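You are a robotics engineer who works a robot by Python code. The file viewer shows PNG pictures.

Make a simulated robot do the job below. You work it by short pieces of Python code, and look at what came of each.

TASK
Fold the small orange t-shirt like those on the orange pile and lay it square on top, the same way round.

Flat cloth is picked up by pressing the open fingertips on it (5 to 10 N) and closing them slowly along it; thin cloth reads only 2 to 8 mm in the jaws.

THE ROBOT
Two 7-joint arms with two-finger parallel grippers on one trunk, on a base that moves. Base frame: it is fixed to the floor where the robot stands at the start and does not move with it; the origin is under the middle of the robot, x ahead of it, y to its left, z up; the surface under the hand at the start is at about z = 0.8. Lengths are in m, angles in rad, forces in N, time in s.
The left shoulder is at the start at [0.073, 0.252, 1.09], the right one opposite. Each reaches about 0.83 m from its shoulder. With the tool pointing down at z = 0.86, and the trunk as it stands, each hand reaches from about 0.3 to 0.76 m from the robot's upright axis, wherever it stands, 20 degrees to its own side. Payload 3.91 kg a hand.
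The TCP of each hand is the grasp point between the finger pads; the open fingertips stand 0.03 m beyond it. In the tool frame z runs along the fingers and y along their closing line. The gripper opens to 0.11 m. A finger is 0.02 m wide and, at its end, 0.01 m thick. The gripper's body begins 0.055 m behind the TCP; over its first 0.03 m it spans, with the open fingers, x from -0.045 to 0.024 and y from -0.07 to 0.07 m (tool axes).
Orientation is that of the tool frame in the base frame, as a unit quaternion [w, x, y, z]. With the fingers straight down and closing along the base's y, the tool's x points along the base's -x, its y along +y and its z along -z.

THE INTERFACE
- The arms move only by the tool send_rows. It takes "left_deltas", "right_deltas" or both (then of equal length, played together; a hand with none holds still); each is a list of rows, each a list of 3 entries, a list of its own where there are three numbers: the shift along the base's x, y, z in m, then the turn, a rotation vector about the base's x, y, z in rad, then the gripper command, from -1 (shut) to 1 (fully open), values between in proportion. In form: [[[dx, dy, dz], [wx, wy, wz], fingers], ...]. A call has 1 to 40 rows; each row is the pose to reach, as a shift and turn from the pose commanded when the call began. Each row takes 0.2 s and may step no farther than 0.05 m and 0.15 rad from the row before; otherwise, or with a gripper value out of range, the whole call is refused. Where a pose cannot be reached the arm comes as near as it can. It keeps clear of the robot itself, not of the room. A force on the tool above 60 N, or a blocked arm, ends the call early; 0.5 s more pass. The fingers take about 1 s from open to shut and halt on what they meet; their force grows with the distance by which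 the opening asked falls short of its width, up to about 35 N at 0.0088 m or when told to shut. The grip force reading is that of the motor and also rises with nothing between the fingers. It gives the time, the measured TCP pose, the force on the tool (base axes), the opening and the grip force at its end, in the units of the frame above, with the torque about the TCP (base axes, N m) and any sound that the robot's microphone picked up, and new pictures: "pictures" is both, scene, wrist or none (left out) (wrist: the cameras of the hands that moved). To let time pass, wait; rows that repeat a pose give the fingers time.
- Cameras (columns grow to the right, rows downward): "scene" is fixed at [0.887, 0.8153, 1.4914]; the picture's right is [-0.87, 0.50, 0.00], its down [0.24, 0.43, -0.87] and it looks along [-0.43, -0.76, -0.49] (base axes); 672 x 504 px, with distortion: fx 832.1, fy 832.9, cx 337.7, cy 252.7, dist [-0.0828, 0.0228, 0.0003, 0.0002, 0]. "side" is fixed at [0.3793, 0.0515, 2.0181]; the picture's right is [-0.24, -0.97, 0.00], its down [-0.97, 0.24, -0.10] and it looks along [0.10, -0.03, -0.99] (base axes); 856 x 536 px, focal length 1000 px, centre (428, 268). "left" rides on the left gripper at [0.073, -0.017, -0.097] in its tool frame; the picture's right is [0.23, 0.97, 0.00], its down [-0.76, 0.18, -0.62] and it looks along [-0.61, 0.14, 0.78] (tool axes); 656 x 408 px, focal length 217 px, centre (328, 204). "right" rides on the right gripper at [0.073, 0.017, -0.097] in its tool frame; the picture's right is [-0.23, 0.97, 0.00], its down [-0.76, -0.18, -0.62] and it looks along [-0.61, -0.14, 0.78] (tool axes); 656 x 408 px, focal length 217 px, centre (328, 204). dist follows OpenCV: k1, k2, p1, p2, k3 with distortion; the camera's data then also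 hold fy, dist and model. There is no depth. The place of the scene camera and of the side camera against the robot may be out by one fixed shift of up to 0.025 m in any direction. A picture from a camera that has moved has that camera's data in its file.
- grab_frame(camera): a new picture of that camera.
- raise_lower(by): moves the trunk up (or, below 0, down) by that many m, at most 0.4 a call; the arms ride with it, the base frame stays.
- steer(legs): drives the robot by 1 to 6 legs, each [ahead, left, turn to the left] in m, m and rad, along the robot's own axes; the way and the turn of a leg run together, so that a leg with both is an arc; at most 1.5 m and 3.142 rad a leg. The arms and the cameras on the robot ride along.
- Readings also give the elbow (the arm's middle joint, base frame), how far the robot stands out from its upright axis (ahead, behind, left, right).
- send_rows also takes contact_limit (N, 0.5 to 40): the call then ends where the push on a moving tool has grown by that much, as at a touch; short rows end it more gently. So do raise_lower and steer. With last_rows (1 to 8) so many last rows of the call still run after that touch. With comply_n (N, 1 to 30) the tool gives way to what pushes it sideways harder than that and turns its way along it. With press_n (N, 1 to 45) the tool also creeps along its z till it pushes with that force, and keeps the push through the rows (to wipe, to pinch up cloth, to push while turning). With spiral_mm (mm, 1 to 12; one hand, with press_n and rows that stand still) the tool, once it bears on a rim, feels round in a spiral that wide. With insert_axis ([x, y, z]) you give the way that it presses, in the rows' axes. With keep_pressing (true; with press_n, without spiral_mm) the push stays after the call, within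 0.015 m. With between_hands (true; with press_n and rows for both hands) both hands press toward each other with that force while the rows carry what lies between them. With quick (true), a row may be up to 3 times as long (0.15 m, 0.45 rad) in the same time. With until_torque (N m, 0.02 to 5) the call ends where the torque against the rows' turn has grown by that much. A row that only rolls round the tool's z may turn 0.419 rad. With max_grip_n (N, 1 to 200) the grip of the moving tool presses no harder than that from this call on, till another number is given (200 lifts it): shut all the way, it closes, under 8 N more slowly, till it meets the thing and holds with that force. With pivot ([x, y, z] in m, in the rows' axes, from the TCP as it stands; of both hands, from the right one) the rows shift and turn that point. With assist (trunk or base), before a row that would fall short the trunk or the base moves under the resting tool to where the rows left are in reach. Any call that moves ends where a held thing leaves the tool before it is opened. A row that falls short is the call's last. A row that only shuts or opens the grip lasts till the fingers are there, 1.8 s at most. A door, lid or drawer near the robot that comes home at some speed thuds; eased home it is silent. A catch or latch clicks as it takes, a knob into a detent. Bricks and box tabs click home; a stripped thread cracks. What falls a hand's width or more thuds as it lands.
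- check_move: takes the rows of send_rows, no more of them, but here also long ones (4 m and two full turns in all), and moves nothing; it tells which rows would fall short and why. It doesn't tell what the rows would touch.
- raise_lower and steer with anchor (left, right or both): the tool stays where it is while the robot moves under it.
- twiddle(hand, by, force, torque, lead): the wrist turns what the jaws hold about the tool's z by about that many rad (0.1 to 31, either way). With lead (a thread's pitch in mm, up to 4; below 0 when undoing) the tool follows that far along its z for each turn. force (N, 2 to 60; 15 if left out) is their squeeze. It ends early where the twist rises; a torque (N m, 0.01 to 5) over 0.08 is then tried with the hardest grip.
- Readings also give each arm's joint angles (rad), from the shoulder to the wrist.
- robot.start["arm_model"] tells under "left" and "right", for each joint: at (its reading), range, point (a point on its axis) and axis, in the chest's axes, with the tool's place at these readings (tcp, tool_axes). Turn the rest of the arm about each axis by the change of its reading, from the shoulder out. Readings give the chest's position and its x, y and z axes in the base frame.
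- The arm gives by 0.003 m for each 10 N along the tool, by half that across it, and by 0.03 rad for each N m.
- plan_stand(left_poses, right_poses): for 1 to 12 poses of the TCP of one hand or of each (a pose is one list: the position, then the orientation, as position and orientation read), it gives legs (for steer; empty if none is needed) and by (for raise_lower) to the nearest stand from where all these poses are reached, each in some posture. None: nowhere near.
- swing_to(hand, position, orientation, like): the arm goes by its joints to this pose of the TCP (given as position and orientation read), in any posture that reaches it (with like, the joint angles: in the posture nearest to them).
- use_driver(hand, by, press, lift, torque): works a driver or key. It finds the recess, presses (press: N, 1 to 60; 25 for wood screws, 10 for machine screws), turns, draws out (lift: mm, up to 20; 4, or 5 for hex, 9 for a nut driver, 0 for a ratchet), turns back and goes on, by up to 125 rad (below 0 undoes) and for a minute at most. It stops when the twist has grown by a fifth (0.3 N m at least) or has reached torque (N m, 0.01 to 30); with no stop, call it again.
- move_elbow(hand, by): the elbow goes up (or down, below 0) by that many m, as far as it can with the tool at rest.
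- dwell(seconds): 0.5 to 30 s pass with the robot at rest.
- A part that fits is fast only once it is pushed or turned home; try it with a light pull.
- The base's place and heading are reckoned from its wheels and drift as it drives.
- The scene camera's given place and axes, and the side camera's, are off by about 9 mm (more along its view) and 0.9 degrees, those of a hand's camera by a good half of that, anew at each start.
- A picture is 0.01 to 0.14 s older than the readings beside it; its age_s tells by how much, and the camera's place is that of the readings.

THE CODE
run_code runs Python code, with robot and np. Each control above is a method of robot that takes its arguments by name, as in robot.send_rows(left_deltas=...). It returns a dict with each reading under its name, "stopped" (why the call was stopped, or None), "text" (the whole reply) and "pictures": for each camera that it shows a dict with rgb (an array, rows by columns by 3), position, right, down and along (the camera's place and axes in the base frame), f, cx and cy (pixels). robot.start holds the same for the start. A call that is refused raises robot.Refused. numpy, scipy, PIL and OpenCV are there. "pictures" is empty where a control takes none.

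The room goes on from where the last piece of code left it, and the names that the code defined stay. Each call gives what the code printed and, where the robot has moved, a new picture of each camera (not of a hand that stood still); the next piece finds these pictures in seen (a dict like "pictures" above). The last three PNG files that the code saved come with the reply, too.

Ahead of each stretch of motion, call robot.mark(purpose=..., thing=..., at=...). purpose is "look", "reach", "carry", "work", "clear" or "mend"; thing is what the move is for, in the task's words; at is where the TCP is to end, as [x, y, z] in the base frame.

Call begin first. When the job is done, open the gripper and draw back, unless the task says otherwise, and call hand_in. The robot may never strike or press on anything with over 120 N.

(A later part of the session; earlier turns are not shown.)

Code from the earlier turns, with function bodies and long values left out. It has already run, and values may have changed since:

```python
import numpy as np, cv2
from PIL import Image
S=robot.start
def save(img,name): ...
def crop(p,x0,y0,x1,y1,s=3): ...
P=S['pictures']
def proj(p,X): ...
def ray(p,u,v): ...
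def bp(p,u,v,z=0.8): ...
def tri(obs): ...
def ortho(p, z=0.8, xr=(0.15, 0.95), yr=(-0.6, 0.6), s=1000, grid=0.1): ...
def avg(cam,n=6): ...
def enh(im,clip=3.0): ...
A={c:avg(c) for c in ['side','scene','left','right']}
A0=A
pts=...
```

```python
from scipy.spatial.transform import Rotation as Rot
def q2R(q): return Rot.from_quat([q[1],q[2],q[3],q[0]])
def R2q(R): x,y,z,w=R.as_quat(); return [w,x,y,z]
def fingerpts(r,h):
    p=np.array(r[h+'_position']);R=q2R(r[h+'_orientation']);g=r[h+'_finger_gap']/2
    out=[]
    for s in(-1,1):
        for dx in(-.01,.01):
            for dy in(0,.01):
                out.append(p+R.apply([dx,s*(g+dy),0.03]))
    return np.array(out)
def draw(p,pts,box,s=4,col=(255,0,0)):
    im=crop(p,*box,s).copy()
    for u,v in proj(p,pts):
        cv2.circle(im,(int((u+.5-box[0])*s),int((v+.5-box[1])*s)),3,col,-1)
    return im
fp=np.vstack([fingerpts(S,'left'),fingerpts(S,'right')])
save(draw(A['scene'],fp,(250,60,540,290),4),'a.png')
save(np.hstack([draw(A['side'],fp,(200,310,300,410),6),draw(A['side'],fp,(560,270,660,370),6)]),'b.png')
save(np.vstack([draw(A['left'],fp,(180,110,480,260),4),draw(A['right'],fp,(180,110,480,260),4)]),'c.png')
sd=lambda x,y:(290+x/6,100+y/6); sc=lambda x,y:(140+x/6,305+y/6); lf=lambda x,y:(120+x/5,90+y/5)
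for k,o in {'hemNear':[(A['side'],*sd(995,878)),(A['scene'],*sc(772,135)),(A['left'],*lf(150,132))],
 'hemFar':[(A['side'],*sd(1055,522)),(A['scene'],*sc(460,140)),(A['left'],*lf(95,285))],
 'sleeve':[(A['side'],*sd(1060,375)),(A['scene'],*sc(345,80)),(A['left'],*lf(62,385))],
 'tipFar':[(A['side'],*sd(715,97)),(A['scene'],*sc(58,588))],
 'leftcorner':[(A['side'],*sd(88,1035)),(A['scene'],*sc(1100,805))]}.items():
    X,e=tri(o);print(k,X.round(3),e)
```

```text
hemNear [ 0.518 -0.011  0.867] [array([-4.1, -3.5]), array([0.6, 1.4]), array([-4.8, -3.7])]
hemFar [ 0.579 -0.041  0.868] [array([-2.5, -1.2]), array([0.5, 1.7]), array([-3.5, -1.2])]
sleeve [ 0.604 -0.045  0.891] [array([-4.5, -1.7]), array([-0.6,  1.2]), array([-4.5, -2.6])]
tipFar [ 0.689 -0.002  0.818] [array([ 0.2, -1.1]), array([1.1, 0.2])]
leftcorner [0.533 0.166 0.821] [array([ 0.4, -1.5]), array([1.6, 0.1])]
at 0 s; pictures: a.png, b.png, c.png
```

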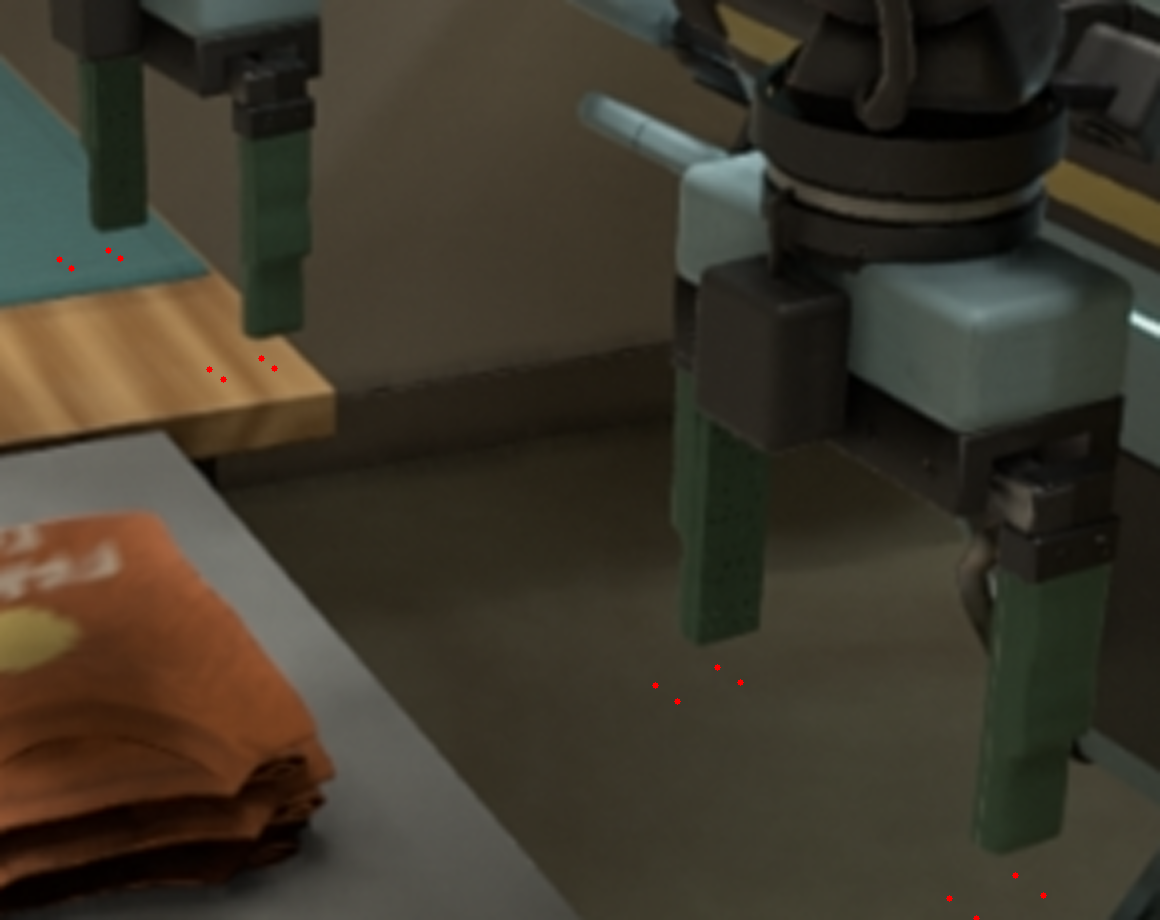

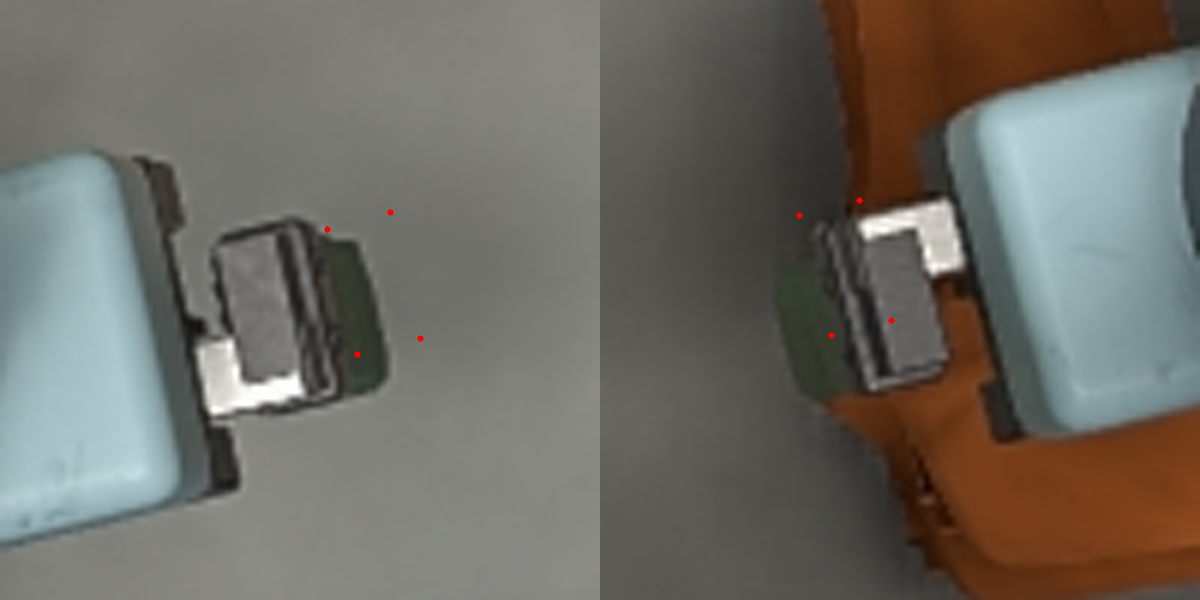

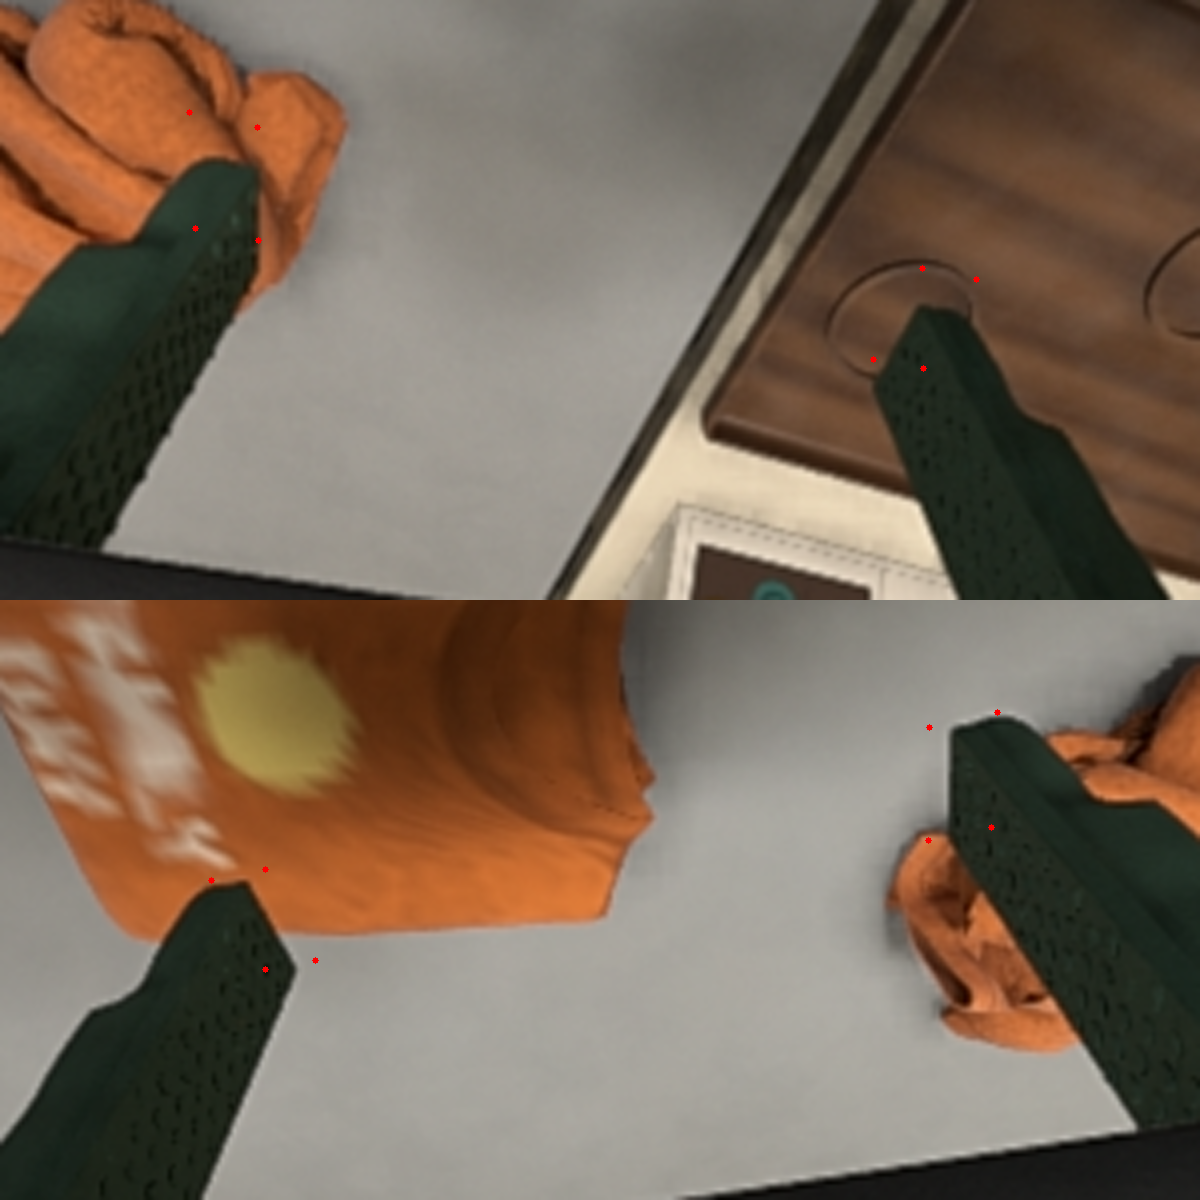

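```python
from scipy.optimize import least_squares
CAL={c:np.zeros(6) for c in ['scene','side','left','right']}
def cor(p,cam,c=None):
    c=CAL[cam] if c is None else c
    B=np.stack([p['right'],p['down'],p['along']],1)
    u,s,vt=np.linalg.svd(B);B=u@vt
    B2=B@Rot.from_rotvec(c[3:]).as_matrix()
    q=dict(p);q['position']=p['position']+B@c[:3];q['right'],q['down'],q['along']=B2.T
    return q
def tp(r,h,v): return np.array(r[h+'_position'])+q2R(r[h+'_orientation']).apply(v)
g=.055
c4=lambda x,y,b,s:(b[0]+(x)/s-.5,b[1]+(y)/s-.5)
KN=[] # known points: cam,pic,X,uv,sigma
b=(250,60)
KN+=[('scene',P['scene'],tp(S,'left',[-.01,-g,.03]),c4(700,645,b,4),1.5),('scene',P['scene'],tp(S,'left',[.01,-g,.03]),c4(760,629,b,4),1.5),
('scene',P['scene'],tp(S,'left',[-.01,g+.01,.03]),c4(998,856,b,4),1.5),('scene',P['scene'],tp(S,'left',[.01,g+.01,.03]),c4(1061,837,b,4),1.5),
('scene',P['scene'],tp(S,'right',[-.01,-g,.03]),c4(102,232,b,4),1.5),('scene',P['scene'],tp(S,'right',[.01,-g,.03]),c4(146,224,b,4),1.5),
('scene',P['scene'],tp(S,'right',[-.01,g+.01,.03]),c4(255,338,b,4),1.5),('scene',P['scene'],tp(S,'right',[.01,g+.01,.03]),c4(301,328,b,4),1.5)]
b=(180,110)
KN+=[('left',P['left'],tp(S,'left',[.01,-g,.03]),c4(258,167,b,4),1.5),('left',P['left'],tp(S,'left',[.01,g,.03]),c4(922,307,b,4),1.5),('left',P['left'],tp(S,'left',[-.01,g,.03]),c4(875,385,b,4),1.5),
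('right',P['right'],tp(S,'right',[.01,-g,.03]),c4(247,282,b,4),1.5),('right',P['right'],tp(S,'right',[-.01,-g,.03]),c4(296,370,b,4),1.5),('right',P['right'],tp(S,'right',[.01,g,.03]),c4(951,131,b,4),1.5),('right',P['right'],tp(S,'right',[-.01,g,.03]),c4(948,222,b,4),1.5)]
KN+=[('side',P['side'],tp(S,'left',[0,-g-.012,.0]),c4(374,310,(200,310),6),2.5),('side',P['side'],tp(S,'right',[0,g+.015,.0]),c4(785,335,(560,270),6),2.5)]
TI=[[('scene',P['scene'],a),('right',P['right'],b)] for a,b in pts.values()]
TI[0].append(('side',P['side'],(588.5,238)));TI[2].append(('side',P['side'],(607,194.5)));TI[5].append(('side',P['side'],(789,189)))
TI+=[[('side',P['side'],sd(995,878)),('scene',P['scene'],sc(772,135)),('left',P['left'],lf(150,132))],
[('side',P['side'],sd(1055,522)),('scene',P['scene'],sc(460,140)),('left',P['left'],lf(95,285))],
[('side',P['side'],sd(1060,375)),('scene',P['scene'],sc(345,80)),('left',P['left'],lf(62,385))],
[('side',P['side'],sd(715,97)),('scene',P['scene'],sc(58,588))],
[('side',P['side'],sd(88,1035)),('scene',P['scene'],sc(1100,805)),('left',P['left'],lf(735,232)),('right',P['right'],(390+742/5,110+100/5))],
[('scene',P['scene'],(290.5,168)),('right',P['right'],(1,21))],
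[('side',P['side'],(143,478)),('left',P['left'],(429,60))]]
def bundle():
    X0=np.array([tri([(cor(p,c),*uv) for c,p,uv in t])[0] for t in TI])
    cams=list(CAL)
    def res(v):
        C={c:v[6*i:6*i+6] for i,c in enumerate(cams)};X=v[24:].reshape(-1,3);r=[]
        for c,p,Xk,uv,s in KN: r+=list((proj(cor(p,c,C[c]),Xk)-uv)/s)
        for t,x in zip(TI,X):
            for c,p,uv in t: r+=list((proj(cor(p,c,C[c]),x)-uv)/1.5)
        for c in cams:
            sp,sr=(.012,.012) if c in('scene','side') else(.004,.008)
            r+=list(C[c][:3]/sp)+list(C[c][3:]/sr)
        return np.array(r)
    o=least_squares(res,np.r_[np.concatenate([CAL[c] for c in cams]),X0.ravel()],loss='soft_l1')
    for i,c in enumerate(cams): CAL[c]=o.x[6*i:6*i+6];print(c,CAL[c].round(4))
    print(o.cost, np.abs(o.fun).max());return o.x[24:].reshape(-1,3)
print(bundle().round(3))
```

```text
scene [ 0.0011  0.0121 -0.0101 -0.0026 -0.0092 -0.0002]
side [-0.0166  0.0017  0.01    0.0102  0.018  -0.0079]
left [ 0.0001 -0.0055 -0.0008  0.001  -0.0015 -0.    ]
right [-0.0005 -0.0015  0.0076  0.0047  0.0038  0.0079]
54.97085119259639 37.599950004618265
[[ 0.498 -0.178  0.845]
 [ 0.394 -0.162  0.846]
 [ 0.54  -0.21   0.855]
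 [ 0.35  -0.181  0.84 ]
 [ 0.318 -0.385  0.856]
 [ 0.498 -0.421  0.853]
 [ 0.42  -0.312  0.851]
 [ 0.525 -0.022  0.845]
 [ 0.589 -0.051  0.849]
 [ 0.613 -0.055  0.871]
 [ 0.702 -0.009  0.797]
 [ 0.541  0.159  0.797]
 [ 0.215 -0.581  0.796]
 [ 0.348  0.399  0.802]]
at 0 s; pictures: none, as the robot has not moved
```

```python
for t in TI:
    print(tri([(cor(p,c),*uv) for c,p,uv in t])[1])
for c,p,Xk,uv,s in KN: print(c,(proj(cor(p,c),Xk)-uv).round(1))
```

```text
[array([-0.2, -0.1]), array([ 1.3, -1.1]), array([ 1.8, -1.2])]
[array([-1. , -0.2]), array([ 0.4, -1.2])]
[array([0.3, 0.8]), array([0.4, 1. ]), array([1.2, 1. ])]
[array([0.3, 0. ]), array([-0.1,  0.4])]
[array([-1. , -0.4]), array([ 0.2, -1.5])]
[array([-0.1, -0.3]), array([-0.3, -0.5]), array([-0.6, -0.6])]
[array([-0.2, -0.1]), array([ 0.1, -0.2])]
[array([-0.7, -0.7]), array([0.3, 0.4]), array([-0.9, -0.5])]
[array([1., 1.]), array([0.2, 0.3]), array([0.4, 1. ])]
[array([-1.,  0.]), array([-0.8, -0.4]), array([-0.2, -0.8])]
[array([ 0.1, -0.3]), array([0.3, 0. ])]
[array([1.4, 1.6]), array([0.8, 0.2]), array([0.4, 1.9]), array([-0.6, -0.2])]
[array([0.4, 0.2]), array([-0. ,  0.7])]
[array([-0. , -0.5]), array([ 0.2, -0.4])]
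scene [0.1 0.6]
scene [0.7 0.1]
scene [-0.7  0.1]
scene [ 0.1 -0.7]
scene [-0.1 -0.2]
scene [ 1.  -0.5]
scene [-0.7  0.2]
scene [0.6 0. ]
left [ 0.5 -0.3]
left [-0.  -1.3]
left [-0.6  1.3]
right [-0.2 -0.7]
right [1.1 1.1]
right [-0.9 -1.6]
right [-0.6  5.4]
side [-0.6  1.4]
side [-94.   -0.1]
at 0 s; pictures: none, as the robot has not moved
```

```python
KN[-1]=('side',P['side'],KN[-1][2],c4(185,335,(560,270),6),2.5); del KN[14]
PX=bundle(); print(PX.round(3))
from scipy.interpolate import PchipInterpolator
R0=q2R([0,0,1,0])
def ori(yaw,tilt=(0,0,0)): # degrees; tilt = rotation vector about base axes, applied after yaw
    return Rot.from_rotvec(np.radians(tilt))*Rot.from_euler('z',yaw,degrees=True)*R0
def G(gap): return float(np.clip(gap/0.055-1,-1,1))
last=S; GR={'left':1.0,'right':1.0}
def pose(h): return np.array(last[h+'_position'],float),q2R(last[h+'_orientation'])
def path(h,wps,n,ease=True):
    # wps: list of (t in 0..1, pos, Rot or None, grip or None)
    p0,r0=pose(h); ts=[0];Ps=[p0];Rs=[r0];Gs=[GR[h]]
    for t,p,r,g in wps:
        ts.append(t);Ps.append(np.array(p,float) if p is not None else Ps[-1]);Rs.append(r if r is not None else Rs[-1]);Gs.append(g if g is not None else Gs[-1])
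    s=np.arange(1,n+1)/n
    if ease: s=0.5*s+0.5*(3*s*s-2*s**3)
    pp=PchipInterpolator(ts,np.array(Ps))(s)
    from scipy.spatial.transform import Slerp
    rr=Slerp(ts,Rot.concatenate(Rs))(np.clip(s,0,ts[-1])); gg=np.interp(s,ts,Gs)
    return [[(pp[i]-p0).tolist(),(rr[i]*r0.inv()).as_rotvec().tolist(),float(gg[i])] for i in range(n)]
def steps(rows):
    d=np.array([[0,0,0]]+[r[0] for r in rows]);R=Rot.from_rotvec([[0,0,0]]+[r[1] for r in rows])
    return np.linalg.norm(np.diff(d,axis=0),axis=1).max(),(R[1:]*R[:-1].inv()).magnitude().max()
def mk(L=None,R=None,v=0.2,w=0.65,n=None,ease=True):
    for m in ([n] if n else range(2,41)):
        kw={}
        if L: kw['left_deltas']=path('left',L,m,ease)
        if R: kw['right_deltas']=path('right',R,m,ease)
        st=np.array([steps(x) for x in kw.values()]).max(0)
        if st[0]<=min(v*.2,.049) and st[1]<=min(w*.2,.147): break
    return kw
def rep(r):
    print('t',r['clock'],'stopped',r['stopped'])
    for h in('left','right'):
        print(h,np.round(r[h+'_position'],4),'F',r[h+'_ft_force'],'gap',r[h+'_finger_gap'],'gf',r[h+'_gripper_force'],'q',r[h+'_joint angles'])
def send(kw,show=True,**o):
    global last
    r=robot.send_rows(**kw,**o); last=r
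    for h in('left','right'):
        if h+'_deltas' in kw: GR[h]=kw[h+'_deltas'][-1][2]
    if show: rep(r)
    extra=[l for l in r['text'].split('\n') if not l.startswith(('left_','right_','clock','trunk travel','robot x','stands out','chest'))]
    if show and extra: print(extra)
    return r
def chk(**k):
    kw=mk(**k); r=robot.check_move(**kw); print(len(list(kw.values())[0]),'rows:',r['text'][:600]); return kw
kw=chk(L=[(0.6,[0.53,0.06,1.02],ori(-75),G(.1)),(1,[0.567,-0.012,0.93],ori(-110),G(.085))])
```

```text
scene [ 0.0008  0.0111 -0.0122 -0.0036 -0.0092  0.001 ]
side [-0.004   0.0003  0.003   0.0091  0.0083 -0.0075]
left [ 0.0002 -0.0052 -0.001   0.0034 -0.0021 -0.0004]
right [ 0.0002 -0.0021  0.0071  0.0036  0.0005  0.0058]
14.685616216749823 1.884344049166297
[[ 0.498 -0.18   0.844]
 [ 0.394 -0.162  0.845]
 [ 0.54  -0.212  0.854]
 [ 0.349 -0.182  0.84 ]
 [ 0.317 -0.387  0.855]
 [ 0.498 -0.423  0.852]
 [ 0.42  -0.313  0.851]
 [ 0.525 -0.024  0.844]
 [ 0.589 -0.053  0.847]
 [ 0.614 -0.057  0.87 ]
 [ 0.703 -0.01   0.796]
 [ 0.541  0.159  0.796]
 [ 0.213 -0.587  0.793]
 [ 0.347  0.408  0.778]]
22 rows: left hand would fall short: row 8, 9, 10, 11, 12, 13, 14, 15, 16, 17, 18, 19, 20, 21, 22 (row 8: joint 2 at its end (1 is at the shoulder); short by 0.01 m and 0.052 rad; another posture of the arm reaches the last pose; with assist the robot looks for a place from which the rows are in reach)
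at 0 s; pictures: scene, side
```

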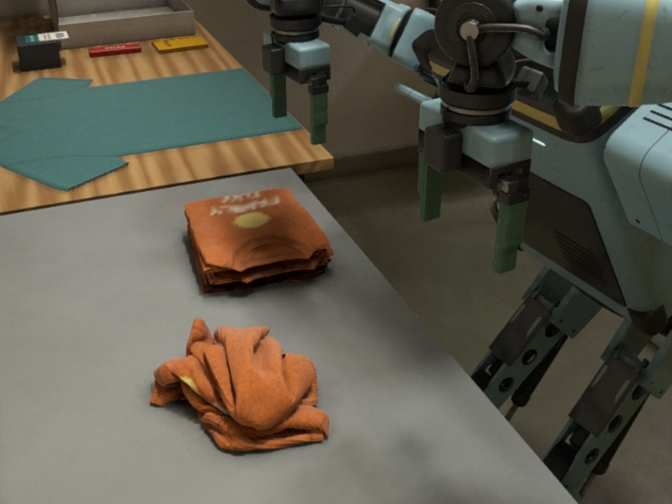

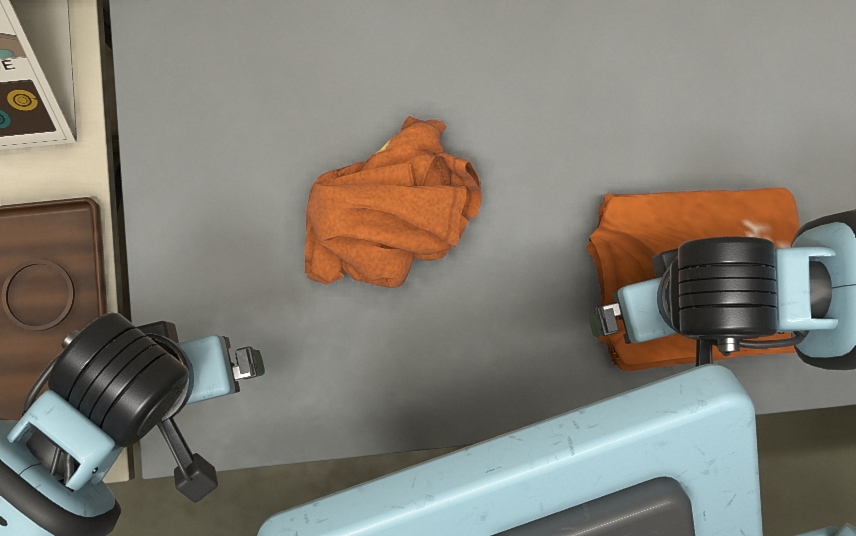

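```python
AM=S['arm_model']
def fk(h,q,r=None,allp=False):
    r=last if r is None else r
    m=AM[h];R=np.eye(3);t=np.zeros(3);pts=[]
    for i in range(7):
        a=np.array(m['axis'][i]);a=a/np.linalg.norm(a);p=np.array(m['point'][i])
        pts.append(R@p+t)
        Ri=Rot.from_rotvec(a*(q[i]-m['at'][i])).as_matrix()
        t=t+R@(p-Ri@p);R=R@Ri
    C=np.array(r['chest axes']).T;c=np.array(r['chest position'])
    T=np.array(m['tool_axes']).T
    pos=C@(R@np.array(m['tcp'])+t)+c; Rm=C@R@T
    if allp: return pos,Rm,[C@p+c for p in pts]
    return pos,Rm
def ik(h,pos,R,q0,wq=0.002,r=None):
    lo,hi=np.array(AM[h]['range']).T
    def res(q):
        p,Rm=fk(h,q,r);return np.r_[(p-pos)*3,Rot.from_matrix(Rm@R.as_matrix().T).as_rotvec(),wq*(q-q0)]
    o=least_squares(res,np.clip(q0,lo+.03,hi-.03),bounds=(lo+.02,hi-.02));return o.x,np.linalg.norm(o.fun[:6])
print(fk('left',S['left_joint angles']),fk('right',S['right_joint angles']))
rng=np.random.default_rng(0)
lo,hi=np.array(AM['left']['range']).T
sol=[]
for i in range(60):
    q,e=ik('left',np.array([0.567,-0.012,0.93]),ori(-110),rng.uniform(lo,hi),wq=0.0005)
    if e<2e-3: sol.append((np.minimum(q-lo,hi-q).min(),q))
for m,q in sorted(sol,key=lambda s:-s[0])[:25]: print(round(m,2),q.round(2),fk('left',q,allp=True)[2][3].round(2))
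```

```text
(array([0.43013165, 0.25774538, 1.11593775]), array([[-0.99995952, -0.00620866, -0.00126752],
       [-0.0062293 ,  0.99991062, -0.00670911],
       [ 0.00125678, -0.00664058, -0.99995423]])) (array([ 0.39306739, -0.18393851,  1.08107638]), array([[-1.00000514,  0.00142416,  0.00590761],
       [ 0.00143054,  0.99999832, -0.00353524],
       [-0.00591102, -0.00353548, -1.00000526]]))
0.46 [ 2.36  0.06 -1.89  1.21  1.92 -1.39 -0.84] [0.4  0.24 1.16]
0.45 [ 2.39  0.04 -1.95  1.21 -1.16  1.35  2.28] [0.4  0.24 1.18]
0.44 [ 2.19  0.09 -1.61  1.21  1.66 -1.57 -0.8 ] [0.41 0.25 1.12]
0.41 [ 2.16  0.09 -1.57  1.21  1.62 -1.6  -0.8 ] [0.41 0.25 1.11]
0.38 [ 2.52 -0.02 -2.17  1.21 -0.93  1.22  2.2 ] [0.38 0.22 1.21]
0.33 [ 2.09  0.08 -1.44  1.21  1.51 -1.68 -0.8 ] [0.41 0.25 1.09]
0.2 [ 1.97  0.06 -1.25  1.21 -1.82  1.81  2.32] [0.4  0.24 1.05]
0.07 [ 1.85  0.   -1.05  1.21  1.12 -1.94 -0.87] [0.4  0.23 1.02]
0.02 [ 1.81 -0.02 -0.98  1.21  1.05 -1.98 -0.9 ] [0.4  0.22 1.01]
0.02 [ 1.81 -0.02 -0.97  1.21  1.04 -1.99 -0.9 ] [0.4  0.22 1.01]
0.02 [ 1.81 -0.02 -0.97  1.21  1.04 -1.99 -0.9 ] [0.4  0.22 1.01]
0.02 [ 1.81 -0.02 -0.97  1.21  1.04 -1.99 -0.9 ] [0.4  0.22 1.01]
0.02 [ 1.81 -0.02 -0.97  1.21 -2.1   1.99  2.24] [0.4  0.22 1.01]
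0.02 [ 1.81 -0.02 -0.97  1.21 -2.1   1.99  2.24] [0.4  0.22 1.01]
0.02 [ 1.81 -0.02 -0.97  1.21  1.04 -1.99 -0.9 ] [0.4  0.22 1.01]
0.02 [ 2.7  -0.2  -2.55  1.21 -0.44  1.04  1.97] [0.35 0.17 1.25]
0.02 [ 1.81 -0.02 -0.97  1.21 -2.1   1.99  2.24] [0.4  0.22 1.01]
0.02 [ 2.7  -0.2  -2.55  1.21 -0.44  1.04  1.97] [0.35 0.17 1.25]
at 0 s; pictures: none, as the robot has not moved
```

```python
q0=np.array(S['left_joint angles'])
q1,e=ik('left',np.array([0.565,0.0,0.96]),ori(-110),np.array([2.36,0.06,-1.89,1.21,1.92,-1.39,-0.84]));print(q1.round(2),e)
for s in np.linspace(0,1,11):
    p,Rm,pp=fk('left',q0+(q1-q0)*s,allp=True);print(round(s,1),p.round(2),Rm[:,2].round(2),pp[3].round(2))
```

```text
[ 2.41  0.09 -1.87  1.24  1.95 -1.43 -0.85] 3.92230335594107e-07
0.0 [0.43 0.26 1.12] [-0.   -0.01 -1.  ] [0.22 0.48 1.28]
0.1 [0.44 0.36 1.13] [ 0.09 -0.14 -0.99] [0.15 0.53 1.25]
0.2 [0.43 0.44 1.1 ] [ 0.16 -0.3  -0.94] [0.11 0.57 1.19]
0.3 [0.43 0.48 1.05] [ 0.21 -0.48 -0.86] [0.1  0.58 1.12]
0.4 [0.46 0.46 0.99] [ 0.19 -0.64 -0.75] [0.12 0.58 1.05]
0.5 [0.49 0.39 0.94] [ 0.1  -0.75 -0.65] [0.17 0.56 1.  ]
0.6 [0.53 0.3  0.92] [-0.04 -0.79 -0.61] [0.24 0.52 0.98]
0.7 [0.55 0.19 0.92] [-0.19 -0.73 -0.66] [0.31 0.46 1.  ]
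0.8 [0.55 0.09 0.93] [-0.26 -0.56 -0.78] [0.37 0.4  1.04]
0.9 [0.55 0.03 0.94] [-0.21 -0.31 -0.93] [0.4  0.33 1.11]
1.0 [ 0.57 -0.    0.96] [-0.  0. -1.] [0.39 0.25 1.18]
at 0 s; pictures: none, as the robot has not moved
```

```python
tg=np.array([0.565,0.0,1.0])
q1,e=ik('left',tg,ori(-110),q1)
robot.mark(purpose='reach',thing='small orange t-shirt (hem on top of the heap)',at=[0.565,-0.02,0.86])
last=robot.swing_to(hand='left',position=tg.tolist(),orientation=R2q(ori(-110)),like=q1.tolist());rep(last);print(last['text'])
```

```text
t 6.2 stopped None
left [ 5.649e-01 -4.000e-04  9.999e-01] F [0.2, -0.3, -0.2] gap 0.11 gf 0.1 q [2.41, 0.099, -1.745, 1.197, 1.909, -1.555, -0.852]
right [ 0.3931 -0.1839  1.081 ] F [0.0, -0.2, 0.2] gap 0.11 gf 0.1 q [2.616, 0.801, -1.567, 2.091, -1.079, 1.712, -1.815]
clock: 6.2
left_position: [0.5649, -0.0004, 0.9999]
left_orientation: [-0.001, 0.819, 0.573, -0.002]
left_ft_force: [0.2, -0.3, -0.2]
left_torque: [0.04, 0.03, 0.0]
left_finger_gap: 0.11
left_gripper_force: 0.1
left_joint angles: [2.41, 0.099, -1.745, 1.197, 1.909, -1.555, -0.852]
left_elbow: [0.3928, 0.255, 1.185]
right_position: [0.3931, -0.1839, 1.081]
right_orientation: [0.003, 0.0, 1.0, -0.002]
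right_ft_force: [0.0, -0.2, 0.2]
right_torque: [0.04, 0.0, -0.01]
right_finger_gap: 0.11
right_gripper_force: 0.1
right_joint angles: [2.616, 0.801, -1.567, 2.091, -1.079, 1.712, -1.815]
right_elbow: [0.293, -0.47, 1.2141]
trunk travel left (down, up): [-0.354, 0.16]
robot x, y, heading: [0.0002, 0.0023, -0.002]
stands out: [0.64, 0.3, 0.33, 0.53]
chest position: [0.0554, -0.0001, 1.0997]
chest axes: [[0.8616, 0.0, -0.5076], [0.0, 1.0, 0.0001], [0.5076, -0.0001, 0.8616]]
at 6 s; pictures: scene, left, side
```

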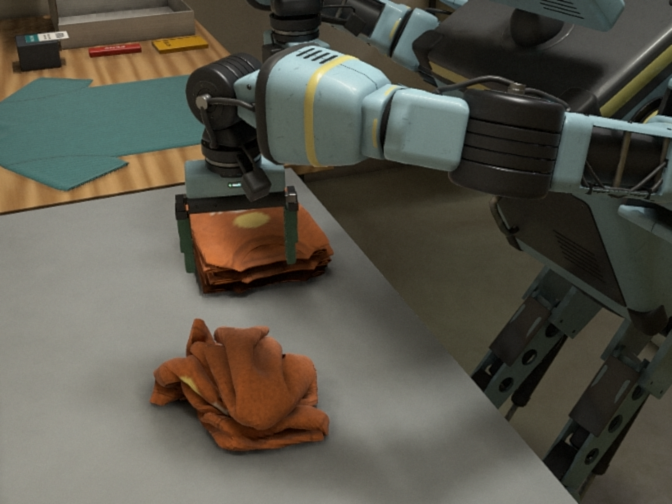

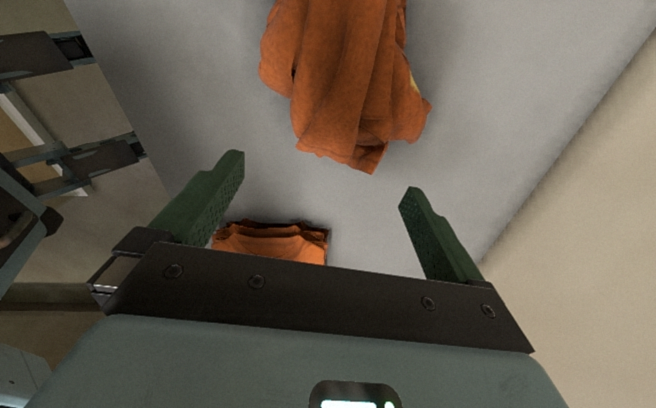

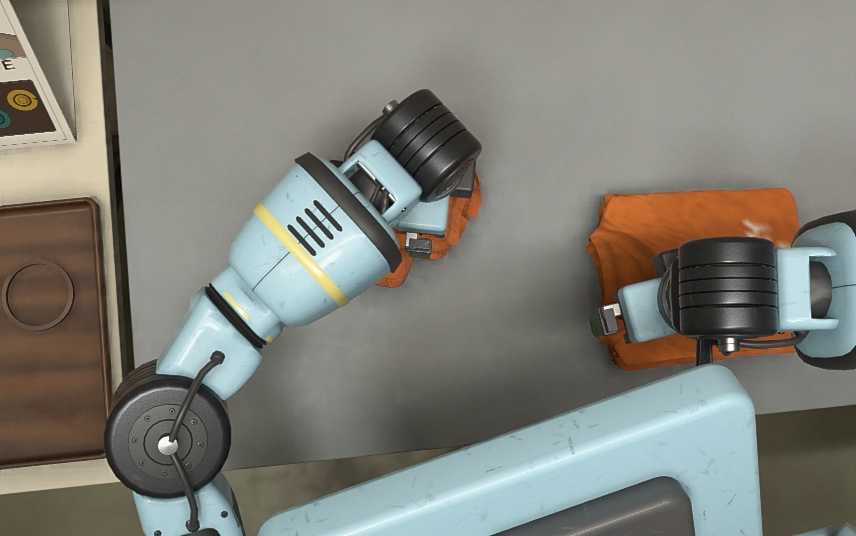

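```python
def cam(c,n=4): return cor(avg(c,n),c)
pl=cam('left');ps=cam('scene')
def mark(p,pts,box,s=4,e=True):
    im=crop(p,*box,s).copy()
    if e: im=enh(im,2.0)
    for i,(u,v) in enumerate(proj(p,np.array(pts,float))):
        c=(int((u+.5-box[0])*s),int((v+.5-box[1])*s))
        cv2.circle(im,c,4,(0,255,255),-1);cv2.putText(im,str(i),(c[0]+5,c[1]),0,0.6,(0,255,255),1)
    return im
c=np.array([0.563,-0.024,0.84]);d=ori(-110).apply([0,1,0])
T=[PX[7],PX[8],PX[9],c+d*.042,c-d*.042]
save(mark(pl,T,(240,0,450,190),5),'a.png')
save(mark(cor(A0['side'],'side'),T,(290,100,500,300),5),'b.png')
save(mark(ps,np.vstack([fingerpts(last,'left'),T]),(140,220,340,460),4),'c.png')
```

```text
at 6 s; pictures: a.png, b.png, c.png
```

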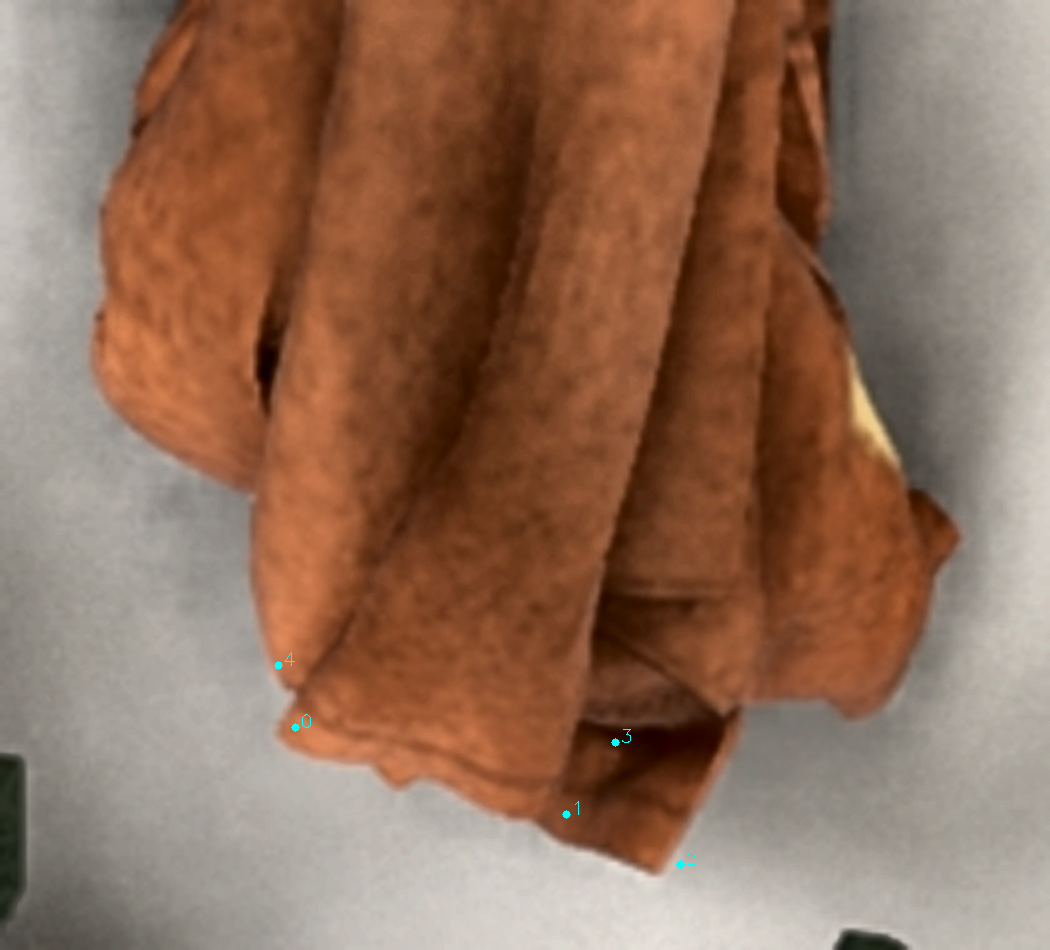

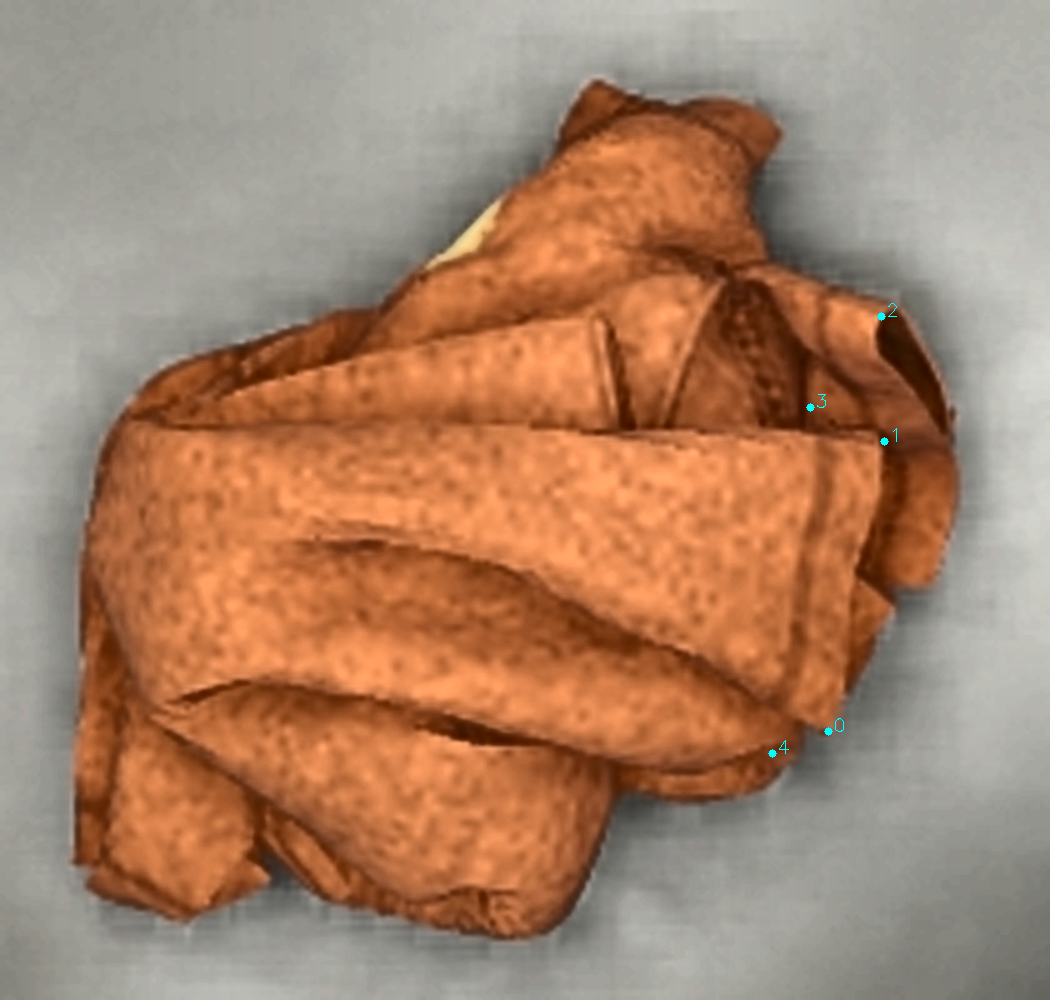

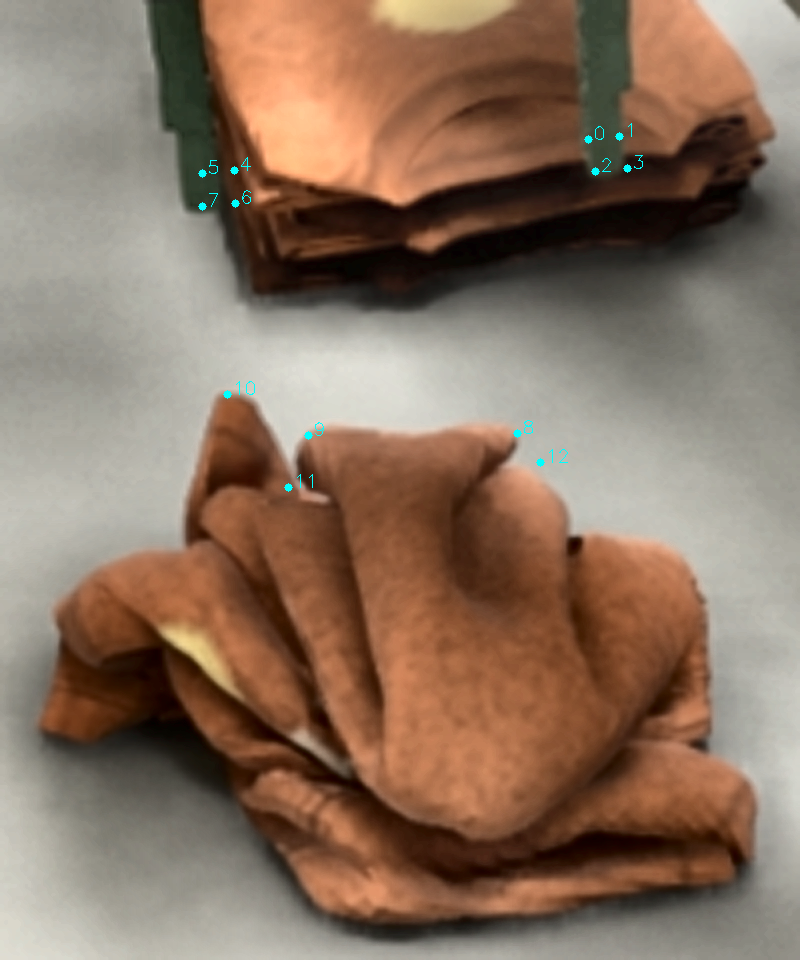

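```python
c=[0.559,-0.025,0.858]
robot.mark(purpose='reach',thing='small orange t-shirt (hem on top of the heap)',at=c)
kw=mk(L=[(0.6,[0.56,-0.022,0.90],None,G(.085)),(1,c,None,G(.085))],v=0.15)
r=send(kw)
def grip(**g):
    kw={h+'_deltas':[[[0,0,0],[0,0,0],v]] for h,v in g.items()}
    return kw
r=send({'left_deltas':[[[0,0,0],[0,0,0],x] for x in np.linspace(G(.085),-1,8)[1:].tolist()+[-1]]})
```

```text
t 8.1 stopped None
left [ 0.5591 -0.0245  0.8579] F [0.1, -0.1, -0.2] gap 0.085 gf 0.0 q [2.203, 0.035, -1.869, 1.204, 1.778, -1.333, -0.792]
right [ 0.3931 -0.1838  1.0809] F [0.1, 0.0, 0.2] gap 0.11 gf 0.1 q [2.616, 0.801, -1.567, 2.091, -1.079, 1.71, -1.815]
["left joints allow a turn about the tool's z of: [2.094, -3.84]"]
t 16.2 stopped None
left [ 0.5592 -0.0245  0.8584] F [0.0, 0.1, 0.0] gap 0.008 gf 21.0 q [2.203, 0.035, -1.868, 1.204, 1.777, -1.335, -0.792]
right [ 0.3931 -0.1838  1.0809] F [0.2, 0.0, 0.2] gap 0.11 gf 0.0 q [2.616, 0.801, -1.567, 2.091, -1.079, 1.71, -1.815]
["left joints allow a turn about the tool's z of: [2.094, -3.84]"]
at 17 s; pictures: scene, left, side
```

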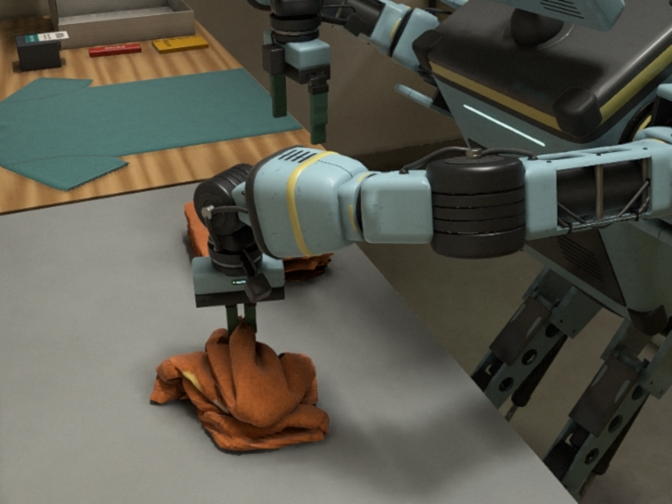

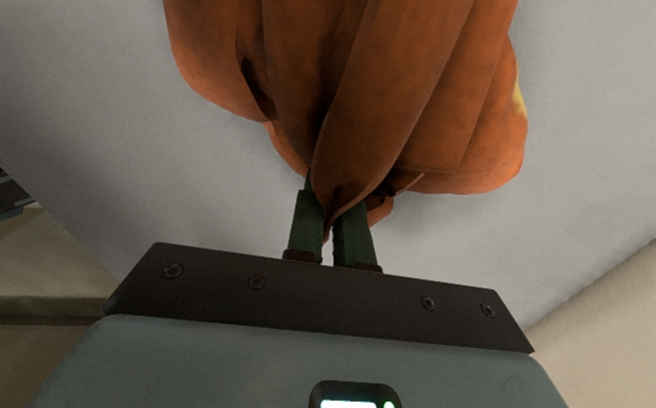

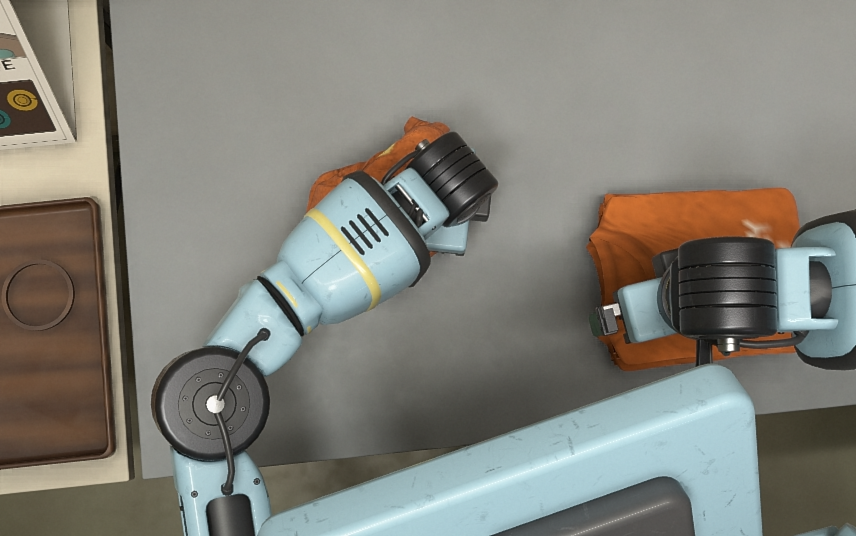

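```python
def ori2(yaw,pitch=0,roll=0): # pitch>0: fingers lean away from the camera side; roll about tool x
    return ori(yaw)*Rot.from_euler('y',-pitch,degrees=True)*Rot.from_euler('x',roll,degrees=True)
tg=[0.57,0.08,1.30]
kw=chk(L=[(0.4,[0.565,0.06,1.03],ori2(-100,15),None),(1,tg,ori2(-75,50),None)])
```

```text
14 rows: every row is in reach
at 21 s; pictures: scene, side
```

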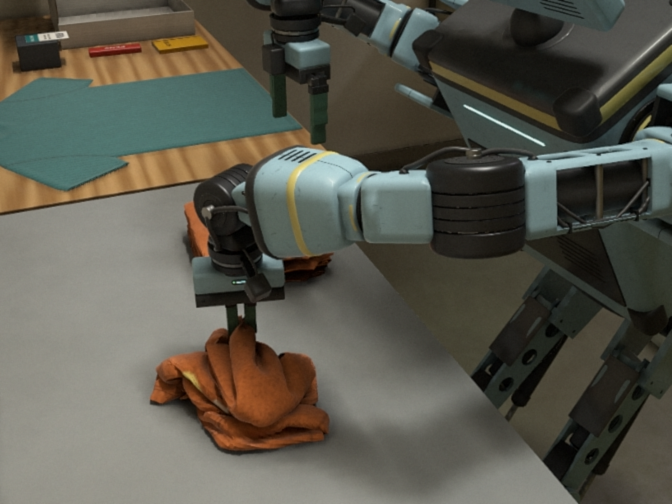

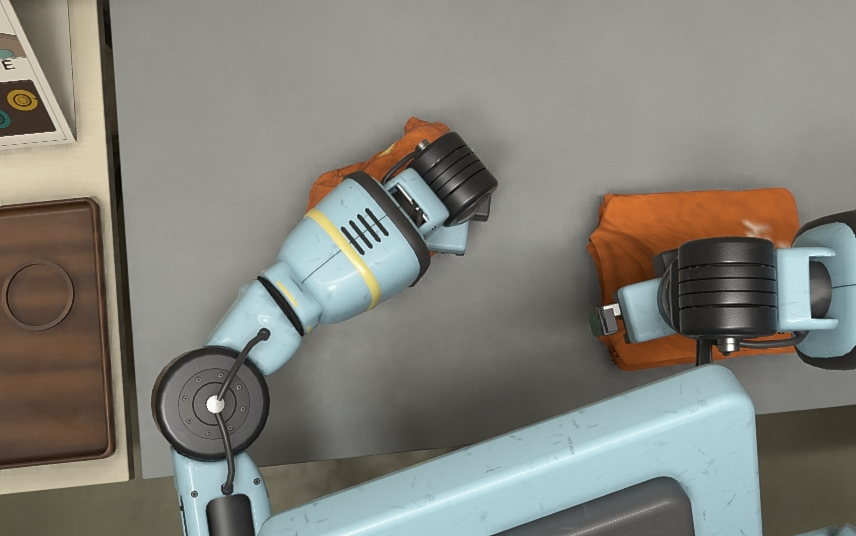

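```python
robot.mark(purpose='work',thing='small orange t-shirt (lift to open the heap)',at=tg)
r=send(kw)
```

```text
t 24.4 stopped None
left [0.5701 0.0797 1.2997] F [0.1, -0.1, -1.1] gap 0.008 gf 20.0 q [2.634, 0.492, -1.391, 1.161, 2.267, -1.349, -0.436]
right [ 0.3932 -0.1837  1.0808] F [0.0, -0.2, 0.3] gap 0.11 gf 0.1 q [2.616, 0.801, -1.569, 2.091, -1.08, 1.71, -1.815]
["left joints allow a turn about the tool's z of: [2.618, -3.665]"]
at 25 s; pictures: scene, left, side
```

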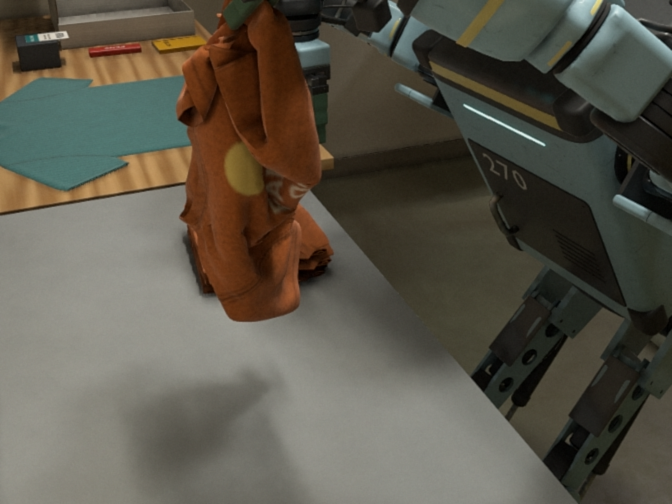

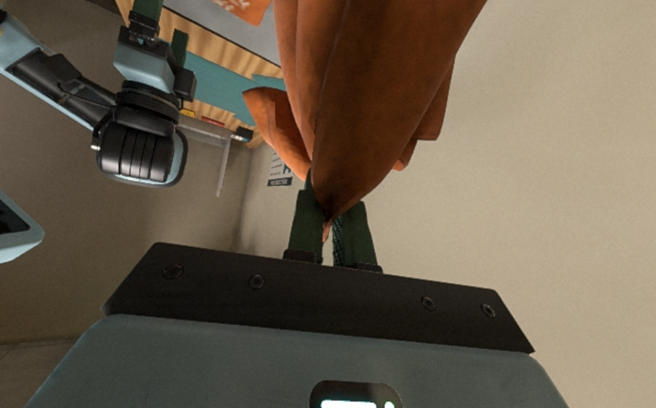

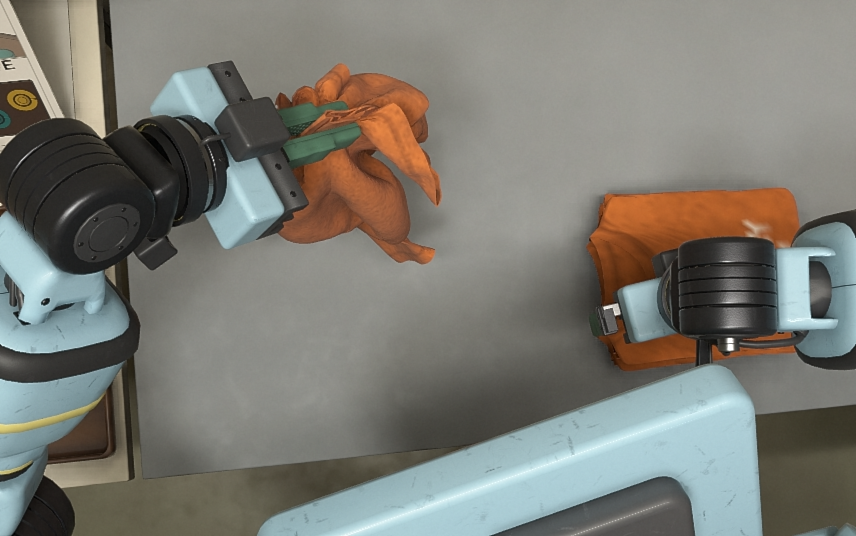

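```python
ps=cam('scene');pd=cam('side');pr=cam('right')
save(enh(crop(ps,150,0,350,340,4),2),'a.png')
save(enh(crop(pd,240,40,460,280,5),2),'b.png')
save(crop(pr,0,0,656,408,2),'c.png')
```

```text
at 26 s; pictures: a.png, b.png, c.png
```

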